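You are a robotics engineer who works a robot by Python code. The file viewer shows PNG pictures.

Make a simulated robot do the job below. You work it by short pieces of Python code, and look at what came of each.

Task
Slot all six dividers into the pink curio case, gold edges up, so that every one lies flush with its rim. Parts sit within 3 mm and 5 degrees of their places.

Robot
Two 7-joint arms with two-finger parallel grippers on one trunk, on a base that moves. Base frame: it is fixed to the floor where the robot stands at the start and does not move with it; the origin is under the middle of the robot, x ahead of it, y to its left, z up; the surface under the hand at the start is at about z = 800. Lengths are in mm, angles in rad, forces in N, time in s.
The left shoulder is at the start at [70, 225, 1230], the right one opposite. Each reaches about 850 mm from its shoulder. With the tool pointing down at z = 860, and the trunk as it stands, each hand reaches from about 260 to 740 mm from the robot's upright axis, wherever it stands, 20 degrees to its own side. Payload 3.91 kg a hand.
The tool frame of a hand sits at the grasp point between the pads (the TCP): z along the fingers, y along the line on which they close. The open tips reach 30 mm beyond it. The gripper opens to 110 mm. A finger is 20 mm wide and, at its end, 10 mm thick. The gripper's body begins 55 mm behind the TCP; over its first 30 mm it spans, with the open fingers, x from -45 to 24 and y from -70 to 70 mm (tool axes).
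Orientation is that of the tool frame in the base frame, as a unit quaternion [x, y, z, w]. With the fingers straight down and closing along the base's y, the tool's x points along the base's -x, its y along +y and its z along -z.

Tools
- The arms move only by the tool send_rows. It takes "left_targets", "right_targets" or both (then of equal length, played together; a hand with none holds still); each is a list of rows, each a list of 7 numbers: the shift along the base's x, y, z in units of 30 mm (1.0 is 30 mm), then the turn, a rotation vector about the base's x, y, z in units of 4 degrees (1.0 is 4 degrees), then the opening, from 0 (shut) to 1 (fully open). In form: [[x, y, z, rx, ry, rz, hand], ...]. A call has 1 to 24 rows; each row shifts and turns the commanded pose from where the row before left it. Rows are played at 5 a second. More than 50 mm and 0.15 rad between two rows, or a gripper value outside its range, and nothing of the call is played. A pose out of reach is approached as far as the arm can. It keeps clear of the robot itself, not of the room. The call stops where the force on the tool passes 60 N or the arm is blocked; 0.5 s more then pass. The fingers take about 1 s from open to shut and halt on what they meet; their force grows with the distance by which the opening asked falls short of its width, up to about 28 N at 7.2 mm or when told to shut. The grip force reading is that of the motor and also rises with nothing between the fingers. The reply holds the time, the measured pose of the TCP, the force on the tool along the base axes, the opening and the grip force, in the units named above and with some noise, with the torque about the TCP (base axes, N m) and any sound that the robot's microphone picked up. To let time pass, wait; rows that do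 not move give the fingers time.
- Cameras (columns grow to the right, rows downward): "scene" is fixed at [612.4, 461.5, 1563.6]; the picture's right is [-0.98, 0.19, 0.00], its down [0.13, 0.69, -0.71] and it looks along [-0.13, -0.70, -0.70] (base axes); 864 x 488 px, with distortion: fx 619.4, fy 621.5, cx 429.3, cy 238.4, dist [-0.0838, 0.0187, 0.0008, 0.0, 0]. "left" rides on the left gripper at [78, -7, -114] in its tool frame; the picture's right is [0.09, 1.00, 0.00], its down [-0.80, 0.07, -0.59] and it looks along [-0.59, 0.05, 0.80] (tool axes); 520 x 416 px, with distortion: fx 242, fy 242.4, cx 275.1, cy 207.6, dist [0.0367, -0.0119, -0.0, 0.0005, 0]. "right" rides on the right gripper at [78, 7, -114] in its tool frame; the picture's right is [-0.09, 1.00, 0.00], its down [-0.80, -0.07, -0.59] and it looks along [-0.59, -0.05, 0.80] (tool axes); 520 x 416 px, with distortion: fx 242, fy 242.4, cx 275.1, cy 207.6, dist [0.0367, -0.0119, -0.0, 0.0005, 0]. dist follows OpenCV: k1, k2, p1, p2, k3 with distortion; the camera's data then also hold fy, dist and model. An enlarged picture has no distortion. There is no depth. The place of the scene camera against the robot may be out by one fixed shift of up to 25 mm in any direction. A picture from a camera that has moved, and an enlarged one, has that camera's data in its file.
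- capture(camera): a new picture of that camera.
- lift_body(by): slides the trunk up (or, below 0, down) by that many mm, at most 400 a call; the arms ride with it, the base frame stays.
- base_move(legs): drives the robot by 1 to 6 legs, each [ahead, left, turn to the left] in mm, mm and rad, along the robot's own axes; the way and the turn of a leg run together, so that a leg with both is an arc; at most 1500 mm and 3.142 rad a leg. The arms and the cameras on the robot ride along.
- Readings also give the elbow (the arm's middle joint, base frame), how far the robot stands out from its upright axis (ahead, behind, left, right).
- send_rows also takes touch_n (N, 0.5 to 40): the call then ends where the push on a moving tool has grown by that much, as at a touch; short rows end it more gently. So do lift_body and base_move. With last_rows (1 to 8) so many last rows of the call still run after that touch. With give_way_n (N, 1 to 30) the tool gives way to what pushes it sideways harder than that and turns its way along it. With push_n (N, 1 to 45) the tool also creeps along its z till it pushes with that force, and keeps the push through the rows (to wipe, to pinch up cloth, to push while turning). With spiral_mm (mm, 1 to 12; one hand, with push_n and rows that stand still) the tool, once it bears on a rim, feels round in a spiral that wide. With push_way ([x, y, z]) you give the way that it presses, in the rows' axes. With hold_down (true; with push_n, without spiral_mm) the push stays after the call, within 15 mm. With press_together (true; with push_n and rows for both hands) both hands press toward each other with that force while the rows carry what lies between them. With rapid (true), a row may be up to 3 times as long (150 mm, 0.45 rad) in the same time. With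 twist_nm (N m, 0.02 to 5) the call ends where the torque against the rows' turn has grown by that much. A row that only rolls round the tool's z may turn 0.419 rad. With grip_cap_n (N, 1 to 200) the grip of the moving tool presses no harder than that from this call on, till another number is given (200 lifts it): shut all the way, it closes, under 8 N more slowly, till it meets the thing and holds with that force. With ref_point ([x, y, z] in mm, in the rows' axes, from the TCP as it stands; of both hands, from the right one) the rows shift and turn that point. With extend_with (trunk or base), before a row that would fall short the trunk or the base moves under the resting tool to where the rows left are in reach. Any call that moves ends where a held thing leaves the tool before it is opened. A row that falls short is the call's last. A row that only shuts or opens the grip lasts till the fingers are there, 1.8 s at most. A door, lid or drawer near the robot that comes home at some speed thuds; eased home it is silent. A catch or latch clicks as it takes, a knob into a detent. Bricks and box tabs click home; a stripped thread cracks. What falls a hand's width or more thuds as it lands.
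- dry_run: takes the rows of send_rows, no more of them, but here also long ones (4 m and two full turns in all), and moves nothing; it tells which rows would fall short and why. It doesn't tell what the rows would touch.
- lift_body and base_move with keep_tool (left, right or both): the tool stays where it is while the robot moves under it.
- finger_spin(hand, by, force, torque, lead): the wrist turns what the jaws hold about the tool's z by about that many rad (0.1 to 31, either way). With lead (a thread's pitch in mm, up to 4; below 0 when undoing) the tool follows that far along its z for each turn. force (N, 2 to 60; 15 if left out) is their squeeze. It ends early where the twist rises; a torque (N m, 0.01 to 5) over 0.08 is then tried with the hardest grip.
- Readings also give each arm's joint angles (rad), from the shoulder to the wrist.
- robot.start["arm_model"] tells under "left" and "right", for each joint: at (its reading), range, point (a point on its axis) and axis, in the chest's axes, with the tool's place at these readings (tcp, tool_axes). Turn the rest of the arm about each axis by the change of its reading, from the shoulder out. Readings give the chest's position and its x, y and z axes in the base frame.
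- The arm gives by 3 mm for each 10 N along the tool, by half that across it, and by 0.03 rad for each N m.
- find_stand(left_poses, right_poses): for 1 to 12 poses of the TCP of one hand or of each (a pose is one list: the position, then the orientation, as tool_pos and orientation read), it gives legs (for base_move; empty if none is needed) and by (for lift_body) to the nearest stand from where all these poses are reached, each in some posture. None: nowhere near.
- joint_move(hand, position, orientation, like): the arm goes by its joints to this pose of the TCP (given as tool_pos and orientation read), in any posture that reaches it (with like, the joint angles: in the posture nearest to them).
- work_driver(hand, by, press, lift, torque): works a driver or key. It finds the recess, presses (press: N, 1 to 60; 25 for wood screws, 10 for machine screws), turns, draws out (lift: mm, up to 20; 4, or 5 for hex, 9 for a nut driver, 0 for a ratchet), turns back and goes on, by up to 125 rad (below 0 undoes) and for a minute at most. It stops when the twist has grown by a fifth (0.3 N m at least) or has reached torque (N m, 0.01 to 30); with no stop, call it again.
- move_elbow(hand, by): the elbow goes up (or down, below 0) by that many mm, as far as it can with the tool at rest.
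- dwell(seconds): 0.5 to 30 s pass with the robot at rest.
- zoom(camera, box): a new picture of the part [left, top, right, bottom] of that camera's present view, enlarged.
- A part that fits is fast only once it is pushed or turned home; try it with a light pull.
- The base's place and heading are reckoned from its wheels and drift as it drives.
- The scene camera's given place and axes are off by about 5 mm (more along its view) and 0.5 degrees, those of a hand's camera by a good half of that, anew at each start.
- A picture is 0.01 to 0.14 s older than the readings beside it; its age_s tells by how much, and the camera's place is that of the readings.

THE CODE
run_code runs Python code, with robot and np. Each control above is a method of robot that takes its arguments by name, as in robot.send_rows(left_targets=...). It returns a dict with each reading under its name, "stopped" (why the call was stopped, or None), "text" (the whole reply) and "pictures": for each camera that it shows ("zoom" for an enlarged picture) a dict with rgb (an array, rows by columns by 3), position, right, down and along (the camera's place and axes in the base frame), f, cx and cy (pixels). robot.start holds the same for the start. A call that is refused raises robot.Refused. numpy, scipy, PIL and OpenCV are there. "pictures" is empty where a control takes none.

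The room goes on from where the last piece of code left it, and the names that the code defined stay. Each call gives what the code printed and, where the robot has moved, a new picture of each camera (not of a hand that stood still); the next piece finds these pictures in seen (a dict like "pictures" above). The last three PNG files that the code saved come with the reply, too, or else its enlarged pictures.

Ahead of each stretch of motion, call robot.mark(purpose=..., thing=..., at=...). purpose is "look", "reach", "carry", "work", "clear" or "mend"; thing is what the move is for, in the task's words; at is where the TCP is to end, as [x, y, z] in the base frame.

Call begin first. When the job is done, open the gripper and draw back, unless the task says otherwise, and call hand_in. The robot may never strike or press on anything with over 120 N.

Request:
begin()

```text
The code runs in /workdir/runs/start0.
time_s: 0.0
left_tool_pos: [497.7, 131.1, 1135.4]
left_orientation: [0.0, 1.0, 0.0, -0.001]
left_wrist_force: [-0.2, 0.6, -1.1]
left_moment: [0.04, 0.02, 0.01]
left_opening: 110.1
left_grasp_force: 0.0
left_joint angles: [2.272, 0.459, -2.0, 1.623, -1.461, 0.611, 2.634]
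left_elbow: [287.9, 341.7, 1402.6]
right_tool_pos: [444.1, -255.6, 1157.3]
right_orientation: [0.0, 1.0, 0.0, 0.0]
right_wrist_force: [0.3, -0.3, 0.4]
right_moment: [0.03, -0.03, 0.0]
right_opening: 110.0
right_grasp_force: 0.1
right_joint angles: [-0.379, 2.48, 0.627, 1.92, -1.258, 0.775, 2.515]
right_elbow: [175.6, -397.9, 1453.7]
trunk travel left (down, up): [-725.0, 215.0]
robot x, y, heading: [-0.2, 0.8, -0.001]
stands out: [549.0, 265.0, 417.0, 481.0]
chest position: [5.7, -1.3, 1229.9]
chest axes: [[1.0, 0.0, -0.0039], [0.0, 1.0, 0.0005], [0.0039, -0.0005, 1.0]]
at 0 s; pictures: scene, right, left
```

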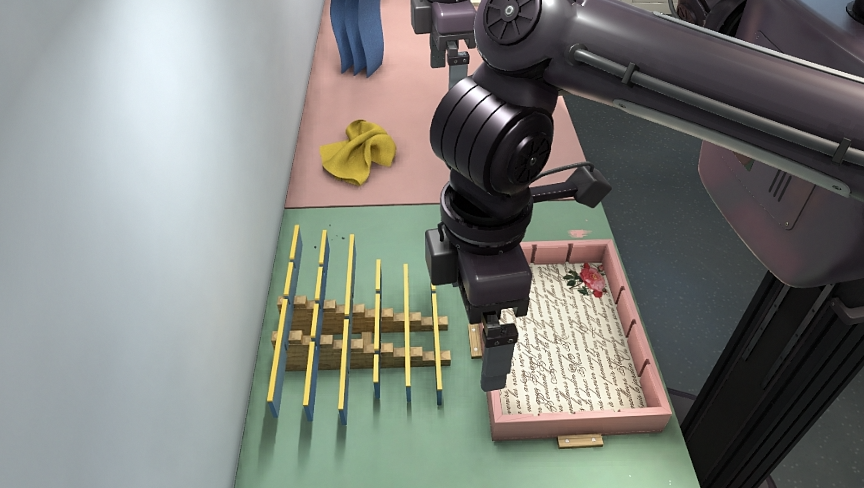

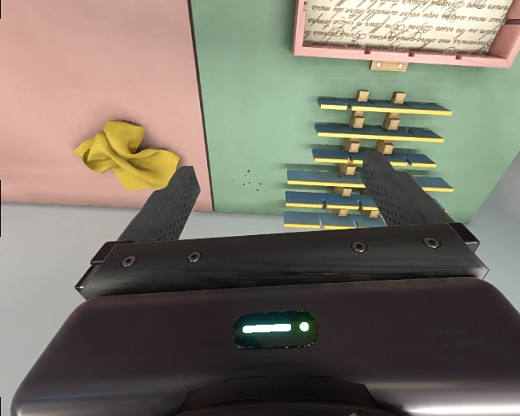

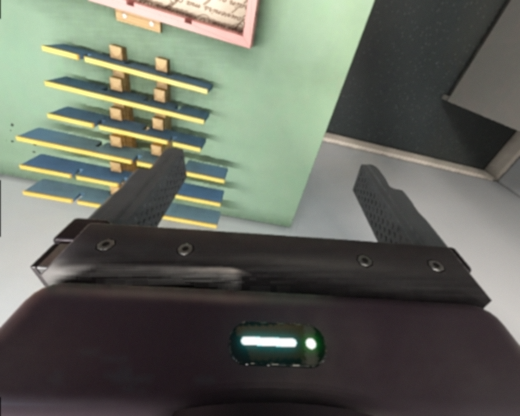

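```python
import cv2, os, json
from PIL import Image
print(robot.start.keys())
for k,v in robot.start['pictures'].items():
    print(k,{a:(b if a!='rgb' else b.shape) for a,b in v.items()})
print(robot.start['arm_model'])
z1=robot.zoom(camera='scene',box=[250,210,470,430])
z2=robot.zoom(camera='scene',box=[460,230,690,460])
z3=robot.zoom(camera='right',box=[270,70,470,240])
for z in (z1,z2,z3):
    print({a:(b if a!='rgb' else b.shape) for a,b in z['pictures']['zoom'].items()})
```

```text
dict_keys(['stopped', 'text', 'time_s', 'left_tool_pos', 'left_orientation', 'left_wrist_force', 'left_moment', 'left_opening', 'left_grasp_force', 'left_joint angles', 'left_elbow', 'right_tool_pos', 'right_orientation', 'right_wrist_force', 'right_moment', 'right_opening', 'right_grasp_force', 'right_joint angles', 'right_elbow', 'trunk travel left (down, up)', 'robot x, y, heading', 'stands out', 'chest position', 'chest axes', 'pictures', 'arm_model'])
scene {'position': array([ 612.4,  461.5, 1563.6]), 'right': array([-0.9821,  0.1884,  0.    ]), 'down': array([ 0.132 ,  0.6882, -0.7134]), 'along': array([-0.1344, -0.7007, -0.7007]), 'f': 619.4, 'cx': 429.3, 'cy': 238.4, 'fy': 621.5, 'dist': array([-0.0838,  0.0187,  0.0008,  0.    ,  0.    ]), 'model': 'radial', 'age_s': 0.058, 'rgb': (488, 864, 3)}
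right {'position': array([ 366.4, -249.2, 1270.4]), 'right': array([0.0897, 0.996 , 0.0016]), 'down': array([ 0.8003, -0.073 ,  0.5951]), 'along': array([ 0.5928, -0.0521, -0.8036]), 'f': 242.0, 'cx': 275.1, 'cy': 207.6, 'fy': 242.4, 'dist': array([ 0.0367, -0.0119, -0.    ,  0.0005,  0.    ]), 'model': 'radial', 'age_s': 0.051, 'rgb': (416, 520, 3)}
left {'position': array([ 419.1,  123.2, 1249.1]), 'right': array([-8.870e-02,  9.961e-01,  3.000e-04]), 'down': array([0.8027, 0.0713, 0.5922]), 'along': array([ 0.5898,  0.0528, -0.8059]), 'f': 242.0, 'cx': 275.1, 'cy': 207.6, 'fy': 242.4, 'dist': array([ 0.0367, -0.0119, -0.    ,  0.0005,  0.    ]), 'model': 'radial', 'age_s': 0.035, 'rgb': (416, 520, 3)}
{'left': {'at': [2.27312, 0.45867, -1.99997, 1.62403, -1.46154, 0.61104, 2.63318], 'range': [[-1.15192, 2.96706], [-0.40143, 2.56563], [-2.56563, 2.56563], [0.03491, 2.51327], [-1.46608, 1.46608], [-2.00713, 2.00713], [-3.00197, 3.00197]], 'point': [[65.1, 155.6, 0.4], [65.1, 225.6, 0.3], [126.5, 265.5, 52.7], [281.3, 342.2, 173.8], [449.2, 111.4, 160.9], [487.2, 132.4, 99.7], [487.5, 132.4, 44.7]], 'axis': [[0.0, -1.0, 0.0005], [-0.649, 0.0004, 0.7608], [-0.6822, -0.443, -0.5817], [0.45, 0.3727, -0.8115], [-0.7118, -0.399, -0.578], [-0.4869, 0.8735, -0.0033], [-0.0062, 0.0004, 1.0]], 'slides': [False, False, False, False, False, False, False], 'tcp': [488.4, 132.3, -90.3], 'tool_axes': [[-1.0, -0.0002, -0.0062], [-0.0002, 1.0, -0.0004], [0.0062, -0.0004, -1.0]]}, 'right': {'at': [-0.37856, 2.47976, 0.6264, 1.91916, -1.25891, 0.77423, 2.5145], 'range': [[-1.15192, 2.96706], [-0.40143, 2.56563], [-2.56563, 2.56563], [0.03491, 2.51327], [-1.46608, 1.46608], [-2.00713, 2.00713], [-3.00197, 3.00197]], 'point': [[65.1, -154.4, 0.5], [65.1, -224.4, 0.6], [91.1, -279.6, 66.7],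 [169.5, -399.3, 221.7], [390.1, -224.1, 174.6], [433.0, -254.9, 121.3], [433.4, -254.9, 66.3]], 'axis': [[0.0, -1.0, 0.0005], [-0.9306, 0.0002, 0.366], [0.2887, -0.6141, 0.7345], [-0.3634, 0.6395, 0.6775], [0.5738, -0.4193, 0.7035], [0.587, 0.8096, 0.0038], [0.0072, -0.0006, -1.0]], 'slides': [False, False, False, False, False, False, False], 'tcp': [434.3, -255.0, -68.7], 'tool_axes': [[-1.0, 0.0002, -0.0072], [0.0002, 1.0, -0.0006], [0.0072, -0.0006, -1.0]]}}
{'position': array([ 612.4,  461.5, 1563.6]), 'right': array([-0.9821,  0.1884,  0.    ]), 'down': array([ 0.132 ,  0.6882, -0.7134]), 'along': array([-0.1344, -0.7007, -0.7007]), 'f': 1355.8, 'cx': 586.1, 'cy': 62.4, 'age_s': 0.058, 'rgb': (486, 864, 3)}
{'position': array([ 612.4,  461.5, 1563.6]), 'right': array([-0.9821,  0.1884,  0.    ]), 'down': array([ 0.132 ,  0.6882, -0.7134]), 'along': array([-0.1344, -0.7007, -0.7007]), 'f': 1283.2, 'cx': 123.3, 'cy': 17.7, 'age_s': 0.058, 'rgb': (486, 864, 3)}
{'position': array([ 366.4, -249.2, 1270.4]), 'right': array([0.0897, 0.996 , 0.0016]), 'down': array([ 0.8003, -0.073 ,  0.5951]), 'along': array([ 0.5928, -0.0521, -0.8036]), 'f': 600.3, 'cx': 29.3, 'cy': 337.1, 'age_s': 0.051, 'rgb': (417, 520, 3)}
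at 0 s; pictures: 002_zoom.png, 003_zoom.png, 004_zoom.png
```

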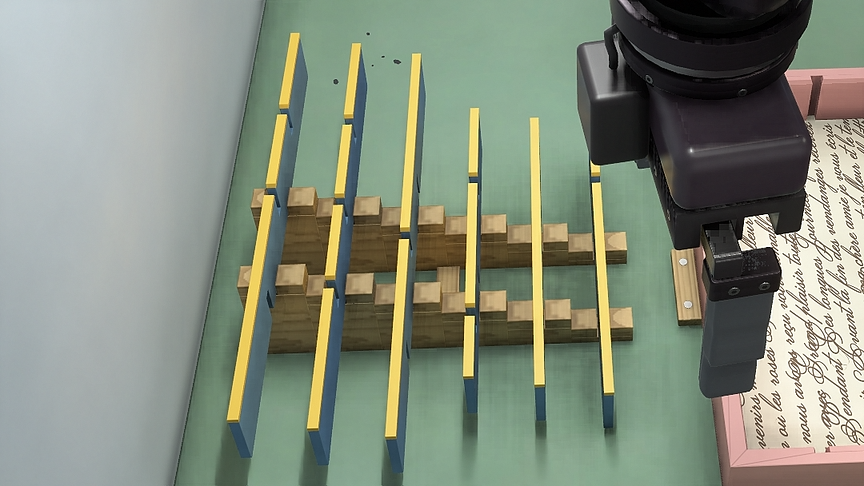

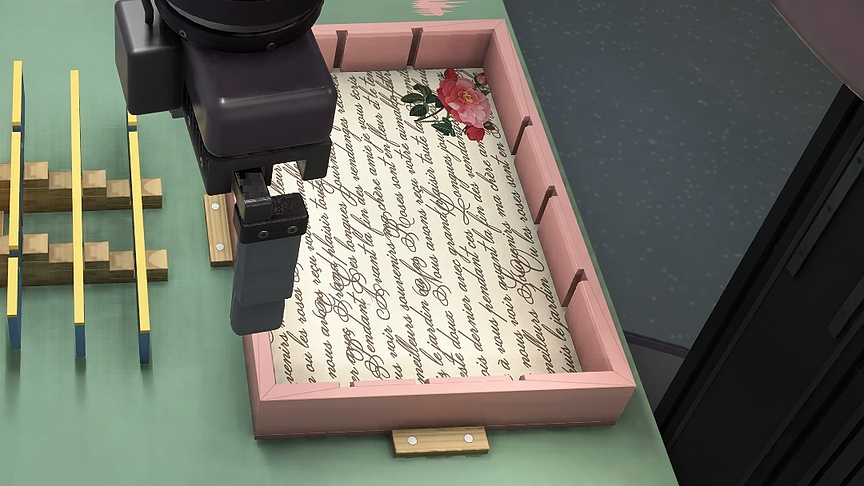

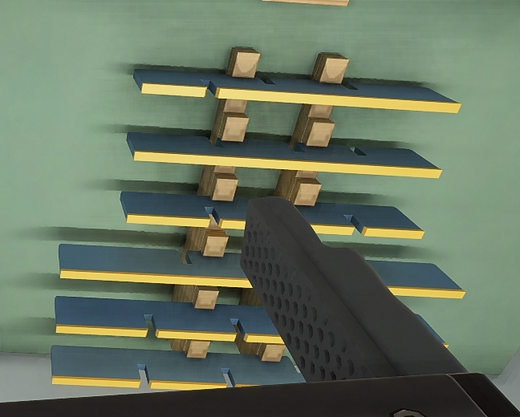

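```python
Z={}
def zoom(name,cam,box):
    z=robot.zoom(camera=cam,box=box)['pictures']['zoom']
    Z[name]=z
    return z
zoom('s_a','scene',[255,215,375,335]);zoom('s_b','scene',[255,310,375,430]);zoom('s_c','scene',[350,250,470,410])
```

```text
at 0 s; pictures: 005_zoom.png, 006_zoom.png, 007_zoom.png
```

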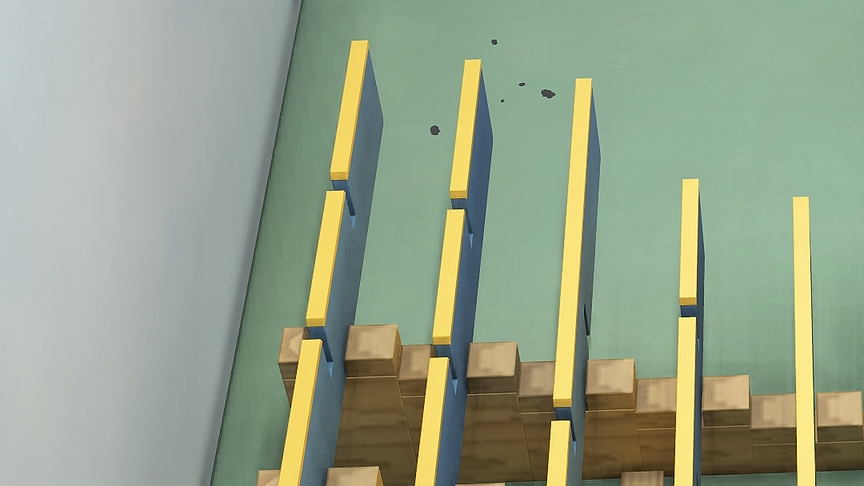

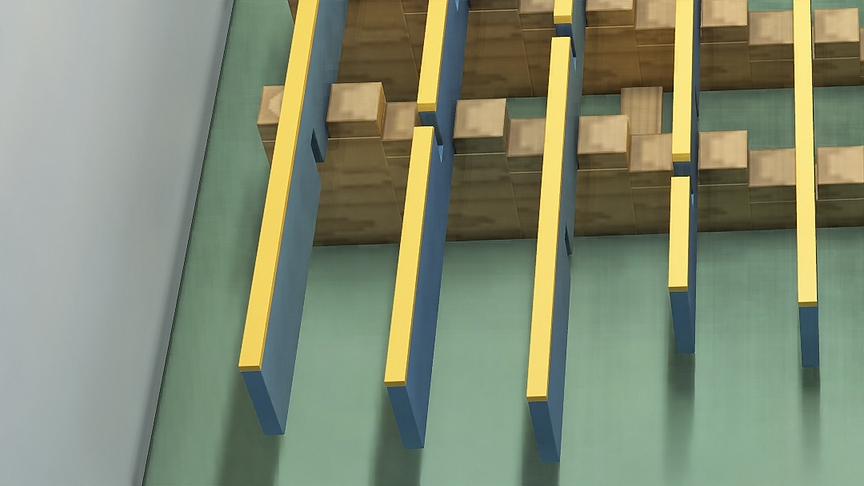

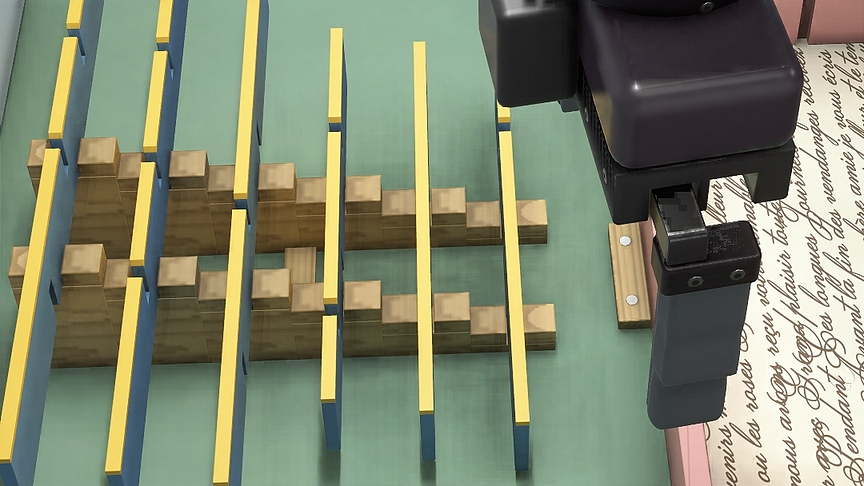

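```python
zoom('l_a','left',[30,30,230,170]);zoom('l_b','left',[0,110,240,240]);zoom('r_a','right',[305,85,465,185])
```

```text
at 0 s; pictures: 008_zoom.png, 009_zoom.png, 010_zoom.png
```

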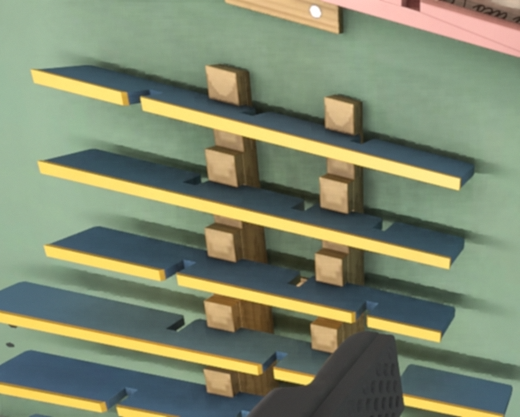

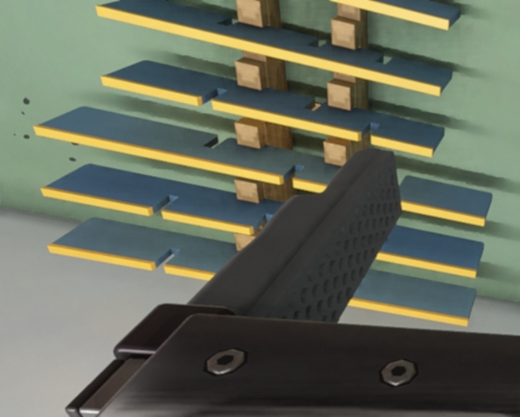

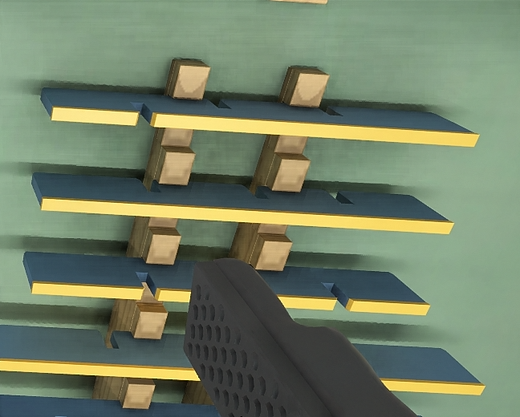

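```python
def proj(c,P):
    P=np.atleast_2d(np.array(P,float)); d=P-c['position']
    x=d@c['right']; y=d@c['down']; z=d@c['along']
    x=x/z;y=y/z
    if 'dist' in c and c['dist'] is not None:
        k1,k2,p1,p2,k3=c['dist']; r2=x*x+y*y; k=1+k1*r2+k2*r2*r2+k3*r2**3
        x,y=x*k+2*p1*x*y+p2*(r2+2*x*x), y*k+p1*(r2+2*y*y)+2*p2*x*y
    return np.stack([c['f']*x+c['cx'],c.get('fy',c['f'])*y+c['cy']],1)
def ray(c,uv):
    u,v=uv
    if 'dist' in c and c['dist'] is not None:
        K=np.array([[c['f'],0,c['cx']],[0,c.get('fy',c['f']),c['cy']],[0,0,1]])
        x,y=cv2.undistortPoints(np.array([[[u,v]]],float),K,np.array(c['dist']))[0,0]
    else:
        x=(u-c['cx'])/c['f'];y=(v-c['cy'])/c['f']
    d=x*c['right']+y*c['down']+c['along']; return d/np.linalg.norm(d)
def onz(c,uv,z):
    d=ray(c,uv); return c['position']+d*(z-c['position'][2])/d[2]
def tri(obs):
    A=np.zeros((3,3));b=np.zeros(3)
    for c,uv in obs:
        d=ray(c,uv);M=np.eye(3)-np.outer(d,d);A+=M;b+=M@c['position']
    P=np.linalg.solve(A,b)
    return P,[np.linalg.norm(np.cross(P-c['position'],ray(c,uv))) for c,uv in obs]
np.set_printoptions(precision=2,suppress=True,linewidth=160)
zoom('r_c1','right',[285,0,410,85]);zoom('r_c2','right',[395,0,520,85]);zoom('l_c','left',[90,0,270,80])
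```

```text
at 0 s; pictures: 011_zoom.png, 012_zoom.png, 013_zoom.png
```

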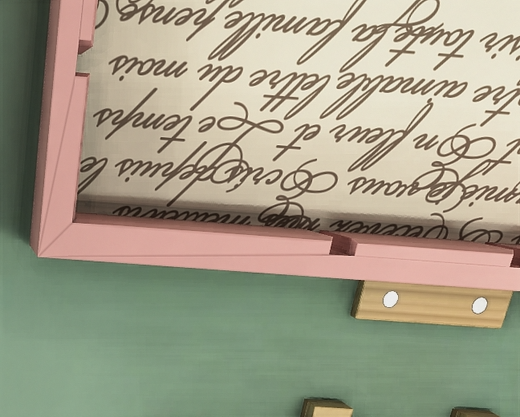

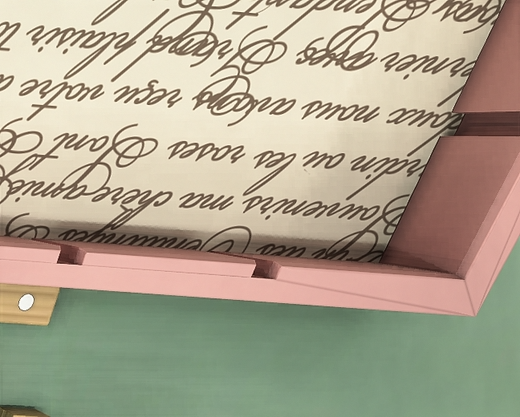

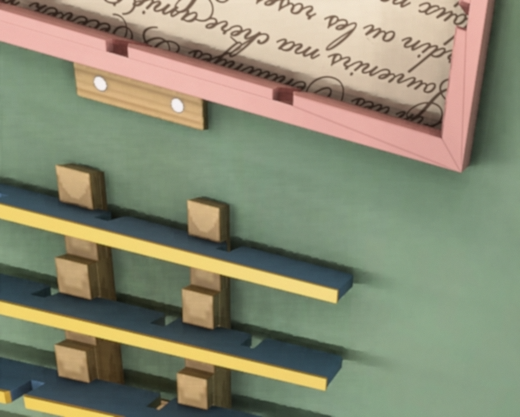

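```python
zoom('s_d','scene',[510,230,654,311]);zoom('s_e','scene',[480,360,680,460]);zoom('s_f','scene',[560,275,704,385])
```

```text
at 0 s; pictures: 014_zoom.png, 015_zoom.png, 016_zoom.png
```

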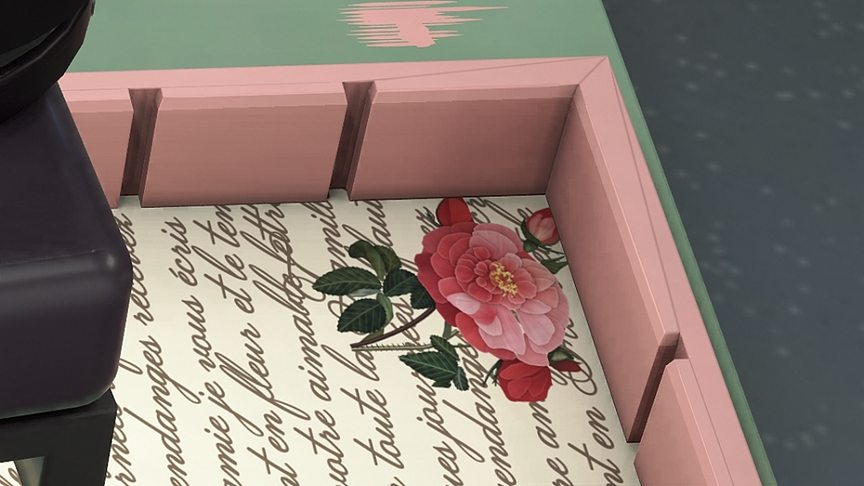

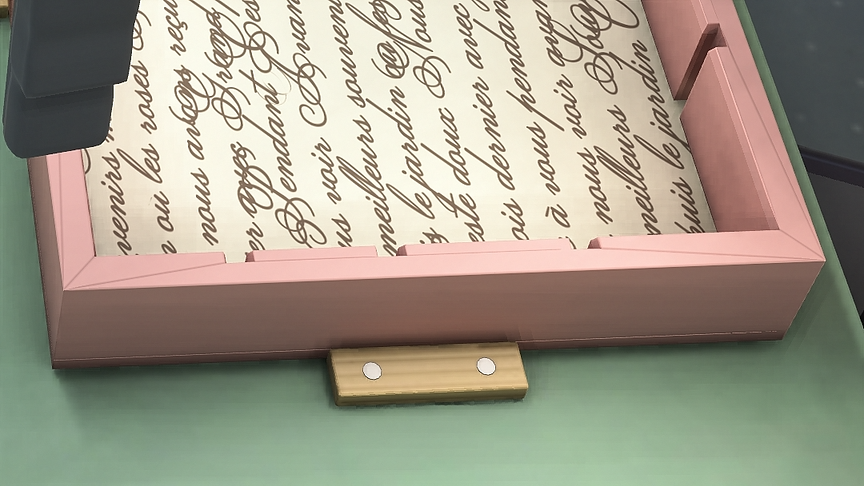

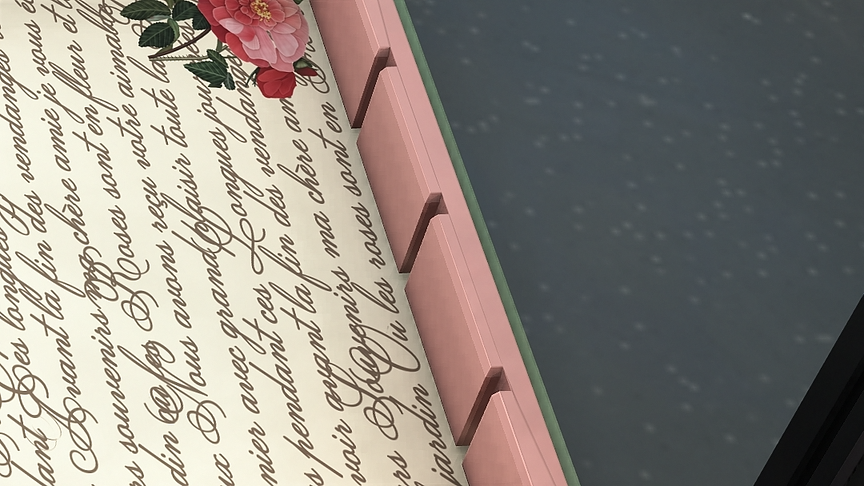

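```python
Z['s1']=z1['pictures']['zoom'];Z['s2']=z2['pictures']['zoom'];Z['r3']=z3['pictures']['zoom']
def T(*o):
    return tri([(Z[o[i]],o[i+1]) for i in range(0,len(o),2)])
print('corner ++',T('r_c2',(474,315),'l_c',(463,171)),T('r_c2',(474,315),'l_c',(463,171),'s_e',(64,291)))
print('screw',T('r_c1',(390,299),'l_c',(100,83)),T('r_c1',(390,299),'l_c',(100,83),'s2',(216,206)))
print('screw',T('r_c1',(480,305),'l_c',(178,105)),T('r_c1',(480,305),'l_c',(178,105),'s2',(219,247)))
print('S1 +y',T('r_a',(476,147),'l_a',(459,190)),T('r_a',(476,147),'l_a',(459,190),'s_c',(514,422)))
print('S1 -y',T('r_a',(52,120),'l_a',(34,81)))
print('S2 +y',T('r_a',(450,234),'l_a',(449,267)),T('r_a',(450,234),'l_a',(449,267),'s_c',(420,411)))
print('S2 -y',T('r_a',(42,210),'l_a',(41,173)),T('r_a',(42,210),'l_a',(41,173),'s_c',(413,42)))
print('S3 +y',T('r_a',(428,315),'l_a',(443,338)),T('r_a',(428,315),'l_a',(443,338),'s_c',(322,399)))
print('S3 -y',T('r_a',(32,293),'l_a',(47,256)),T('r_a',(32,293),'l_a',(47,256),'s_c',(331,29)))
print('L1 -y',T('r3',(60,279),'l_b',(36,136)),T('r3',(60,279),'l_b',(36,136),'s_a',(576,79)))
print('L1 +y',T('r3',(463,298),'l_b',(487,225)),T('r3',(463,298),'l_b',(487,225),'s_b',(528,398)))
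print('L2 -y',T('r3',(56,333),'l_b',(42,197)),T('r3',(56,333),'l_b',(42,197),'s_a',(465,60)))
print('L3 -y',T('r3',(53,384),'l_b',(50,252)),T('r3',(53,384),'l_b',(50,252),'s_a',(352,41)))
for n,uv in [('s_e',(64,291)),('s_e',(824,261)),('s_d',(608,57)),('r_c1',(38,256))]:
    print(n,onz(Z[n],uv,850))
```

```text
corner ++ (array([447.52,  91.53, 852.06]), [np.float64(2.748515791097384), np.float64(2.7485157910972906)]) (array([450.6 ,  91.51, 849.49]), [np.float64(1.4465432841078942), np.float64(5.628305034941869), np.float64(5.7879296176962844)])
screw (array([429.71, -86.49, 814.9 ]), [np.float64(2.6632489474812755), np.float64(2.663248947481341)]) (array([432.78, -86.89, 810.42]), [np.float64(1.5869291764125235), np.float64(5.738594431862925), np.float64(5.570923567066652)])
screw (array([435.05, -51.07, 814.32]), [np.float64(2.623336676706645), np.float64(2.623336676706841)]) (array([438.52, -51.37, 809.84]), [np.float64(1.814880028647969), np.float64(5.997627258452696), np.float64(6.277355354161685)])
S1 +y (array([509.16,  29.13, 855.6 ]), [np.float64(2.2398039055937096), np.float64(2.2398039055935692)]) (array([513.37,  29.57, 850.79]), [np.float64(2.4477785360289483), np.float64(5.4620606373564105), np.float64(5.872254358849112)])
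S1 -y (array([ 475.95, -184.16,  857.75]), [np.float64(2.5304392079495095), np.float64(2.5304392079495113)])
S2 +y (array([549.65,  22.72, 866.79]), [np.float64(2.426854262574768), np.float64(2.426854262574559)]) (array([554.14,  23.28, 861.88]), [np.float64(2.5060064978253442), np.float64(5.378780367111936), np.float64(5.188772761960262)])
S2 -y (array([ 516.97, -190.3 ,  869.76]), [np.float64(1.8756859853594388), np.float64(1.875685985359437)]) (array([ 521.87, -191.85,  863.34]), [np.float64(2.3964474246718197), np.float64(5.919026728113536), np.float64(5.9196740703957715)])
S3 +y (array([590.45,  18.  , 877.16]), [np.float64(2.9041571645585478), np.float64(2.9041571645585544)]) (array([595.06,  18.01, 873.45]), [np.float64(2.5128633164875582), np.float64(5.629179832822291), np.float64(5.26874925381421)])
S3 -y (array([ 557.51, -196.69,  881.33]), [np.float64(1.4462547587534629), np.float64(1.446254758753666)]) (array([ 563.06, -198.35,  874.59]), [np.float64(2.562124513236606), np.float64(5.675235378447262), np.float64(5.522830027214923)])
L1 -y (array([ 592.12, -246.51,  894.35]), [np.float64(1.1501189205710298), np.float64(1.1501189205709963)]) (array([ 598.33, -248.94,  887.07]), [np.float64(2.4040920137284836), np.float64(5.6671635197521395), np.float64(5.046481759484631)])
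L1 +y (array([640.29,  56.53, 887.18]), [np.float64(1.5822181248537177), np.float64(1.5822181248536444)]) (array([644.14,  56.58, 884.72]), [np.float64(2.0817037499368025), np.float64(3.623198707574235), np.float64(4.150226056477035)])
L2 -y (array([ 631.99, -252.44,  906.82]), [np.float64(0.5041673646413086), np.float64(0.5041673646411208)]) (array([ 639.45, -255.2 ,  899.05]), [np.float64(2.794193785901693), np.float64(5.79689242448737), np.float64(5.114863659258381)])
L3 -y (array([ 671.95, -257.73,  918.16]), [np.float64(0.7648998166172031), np.float64(0.7648998166171831)]) (array([ 680.47, -260.86,  910.58]), [np.float64(2.9407490386067607), np.float64(5.94958490763278), np.float64(5.054682484627571)])
s_e [456.44  90.73 850.  ]
s_e [227.67 124.49 850.  ]
s_d [ 179.1  -193.49  850.  ]
r_c1 [ 402.87 -224.17  850.  ]
at 0 s; pictures: none, as the robot has not moved
```

```python
import time
def mosaic(cam,box,mag=5.5):
    W,H=(864,488) if cam=='scene' else (520,416)
    w,h=W/mag,H/mag
    nx=max(1,int(np.ceil((box[2]-box[0]-w)/(w*0.85)))+1); ny=max(1,int(np.ceil((box[3]-box[1]-h)/(h*0.85)))+1)
    tiles=[]
    for j in range(ny):
        for i in range(nx):
            x0=box[0]+(max(0,box[2]-box[0]-w))*i/max(1,nx-1); y0=box[1]+(max(0,box[3]-box[1]-h))*j/max(1,ny-1)
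            x0=min(x0,W-w);y0=min(y0,H-h)
            tiles.append(robot.zoom(camera=cam,box=[int(x0),int(y0),int(x0+w),int(y0+h)])['pictures']['zoom'])
    F=(619.4 if cam=='scene' else 242)*mag
    xs=[];ys=[]
    for t in tiles:
        hh,ww=t['rgb'].shape[:2]
        xs+= [(0-t['cx'])/t['f'],(ww-1-t['cx'])/t['f']]; ys+=[(0-t['cy'])/t['f'],(hh-1-t['cy'])/t['f']]
    cx=-min(xs)*F; cy=-min(ys)*F; OW=int((max(xs)-min(xs))*F)+1; OH=int((max(ys)-min(ys))*F)+1
    acc=np.zeros((OH,OW,3),np.float32);wt=np.zeros((OH,OW),np.float32)
    for t in tiles:
        s=F/t['f'];M=np.array([[s,0,cx-s*t['cx']],[0,s,cy-s*t['cy']]])
        hh,ww=t['rgb'].shape[:2]
        wy=np.minimum(np.arange(hh),np.arange(hh)[::-1])[:,None];wx=np.minimum(np.arange(ww),np.arange(ww)[::-1])[None,:]
        wm=np.minimum(wy,wx).astype(np.float32)**2
        wm=cv2.warpAffine(wm,M,(OW,OH))
        acc+=cv2.warpAffine(t['rgb'].astype(np.float32),M,(OW,OH),borderMode=cv2.BORDER_REPLICATE)*wm[...,None];wt+=wm
    out={k:np.mean([t[k] for t in tiles],0) for k in ('position','right','down','along')}
    out.update(f=F,cx=cx,cy=cy,rgb=(acc/np.maximum(wt,1e-6)[...,None]).astype(np.uint8),cam=cam)
    out['spread']=np.std([t['position'] for t in tiles],0)
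    return out
t=time.time()
M0s=mosaic('scene',[255,215,680,455]);print(time.time()-t,M0s['rgb'].shape,M0s['spread'])
M0r=mosaic('right',[275,0,520,235]);print(time.time()-t,M0r['rgb'].shape,M0r['spread'],M0r['position'])
M0l=mosaic('left',[5,0,265,235]);print(time.time()-t,M0l['rgb'].shape,M0l['spread'],M0l['position'])
Image.fromarray(M0s['rgb']).save('M0s.png');Image.fromarray(M0r['rgb']).save('M0r.png');Image.fromarray(M0l['rgb']).save('M0l.png')
```

```text
23.951457738876343 (1349, 2398, 3) [0. 0. 0.]
34.01851511001587 (1272, 1322, 3) [0. 0. 0.] [ 366.4 -249.2 1270.4]
47.34953856468201 (1274, 1401, 3) [0. 0. 0.] [ 419.1  123.2 1249.1]
at 0 s; pictures: M0r.png, M0l.png
```

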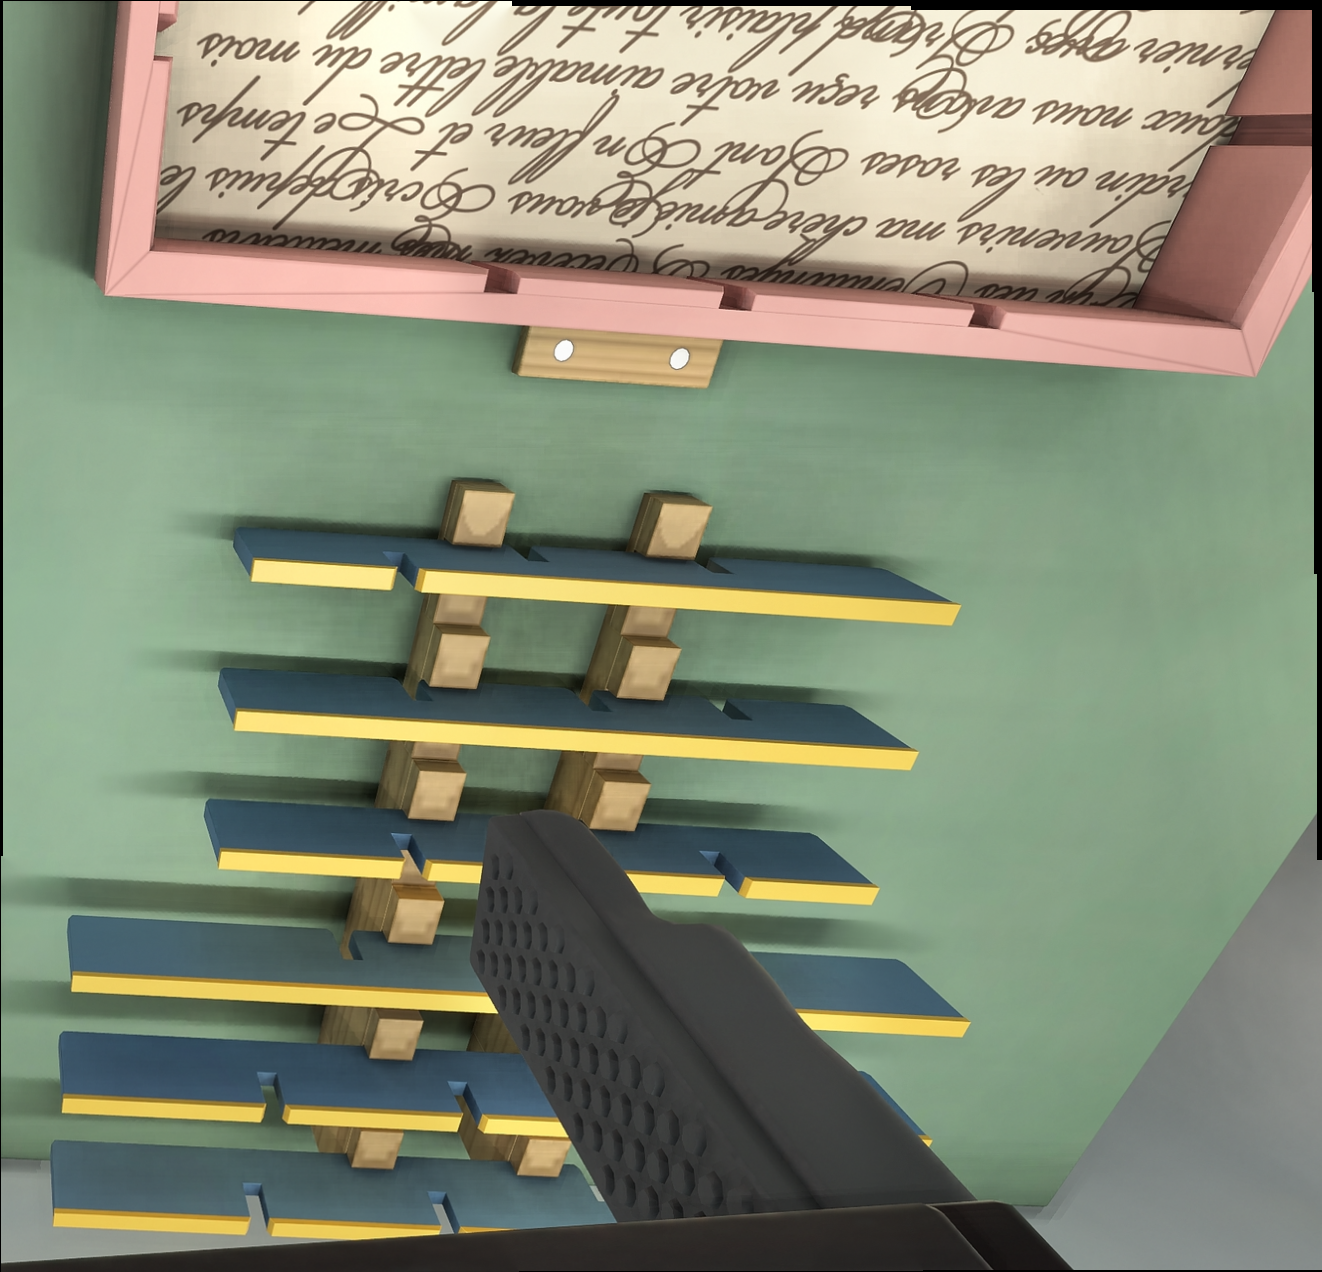

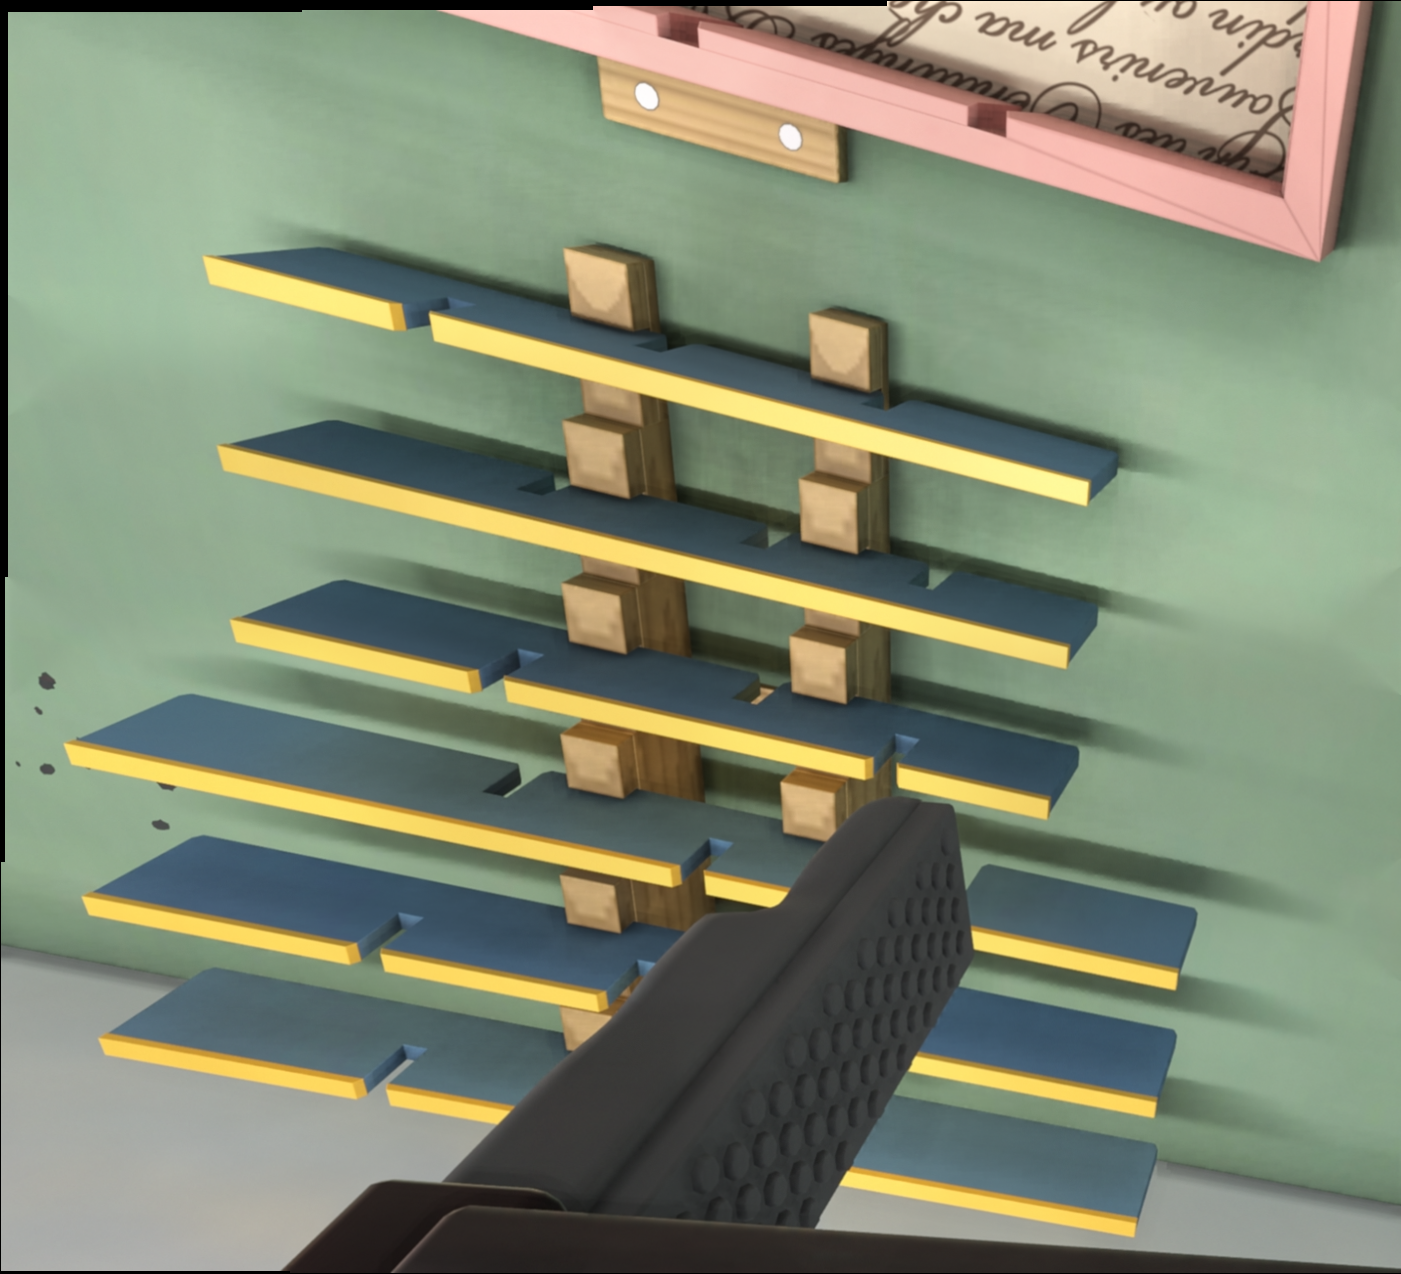

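```python
def crop(c,box,s=1.0):
    x0,y0,x1,y1=[int(v) for v in box]
    o={k:v for k,v in c.items() if k!='rgb'}
    M=np.array([[s,0,-x0*s],[0,s,-y0*s]],float)
    o['rgb']=cv2.warpAffine(c['rgb'],M,(int((x1-x0)*s),int((y1-y0)*s)),flags=cv2.INTER_CUBIC)
    o['f']=c['f']*s;o['cx']=(c['cx']-x0)*s;o['cy']=(c['cy']-y0)*s
    if 'fy' in c:o['fy']=c['fy']*s
    return o
def save(c,n): Image.fromarray(c['rgb'] if isinstance(c,dict) else c).save(n+'.png')
Z['A']=crop(M0s,[0,0,1200,1260]);Z['B']=crop(M0s,[1200,100,2398,1349]);save(Z['A'],'A');save(Z['B'],'B')
```

```text
at 0 s; pictures: A.png, B.png
```

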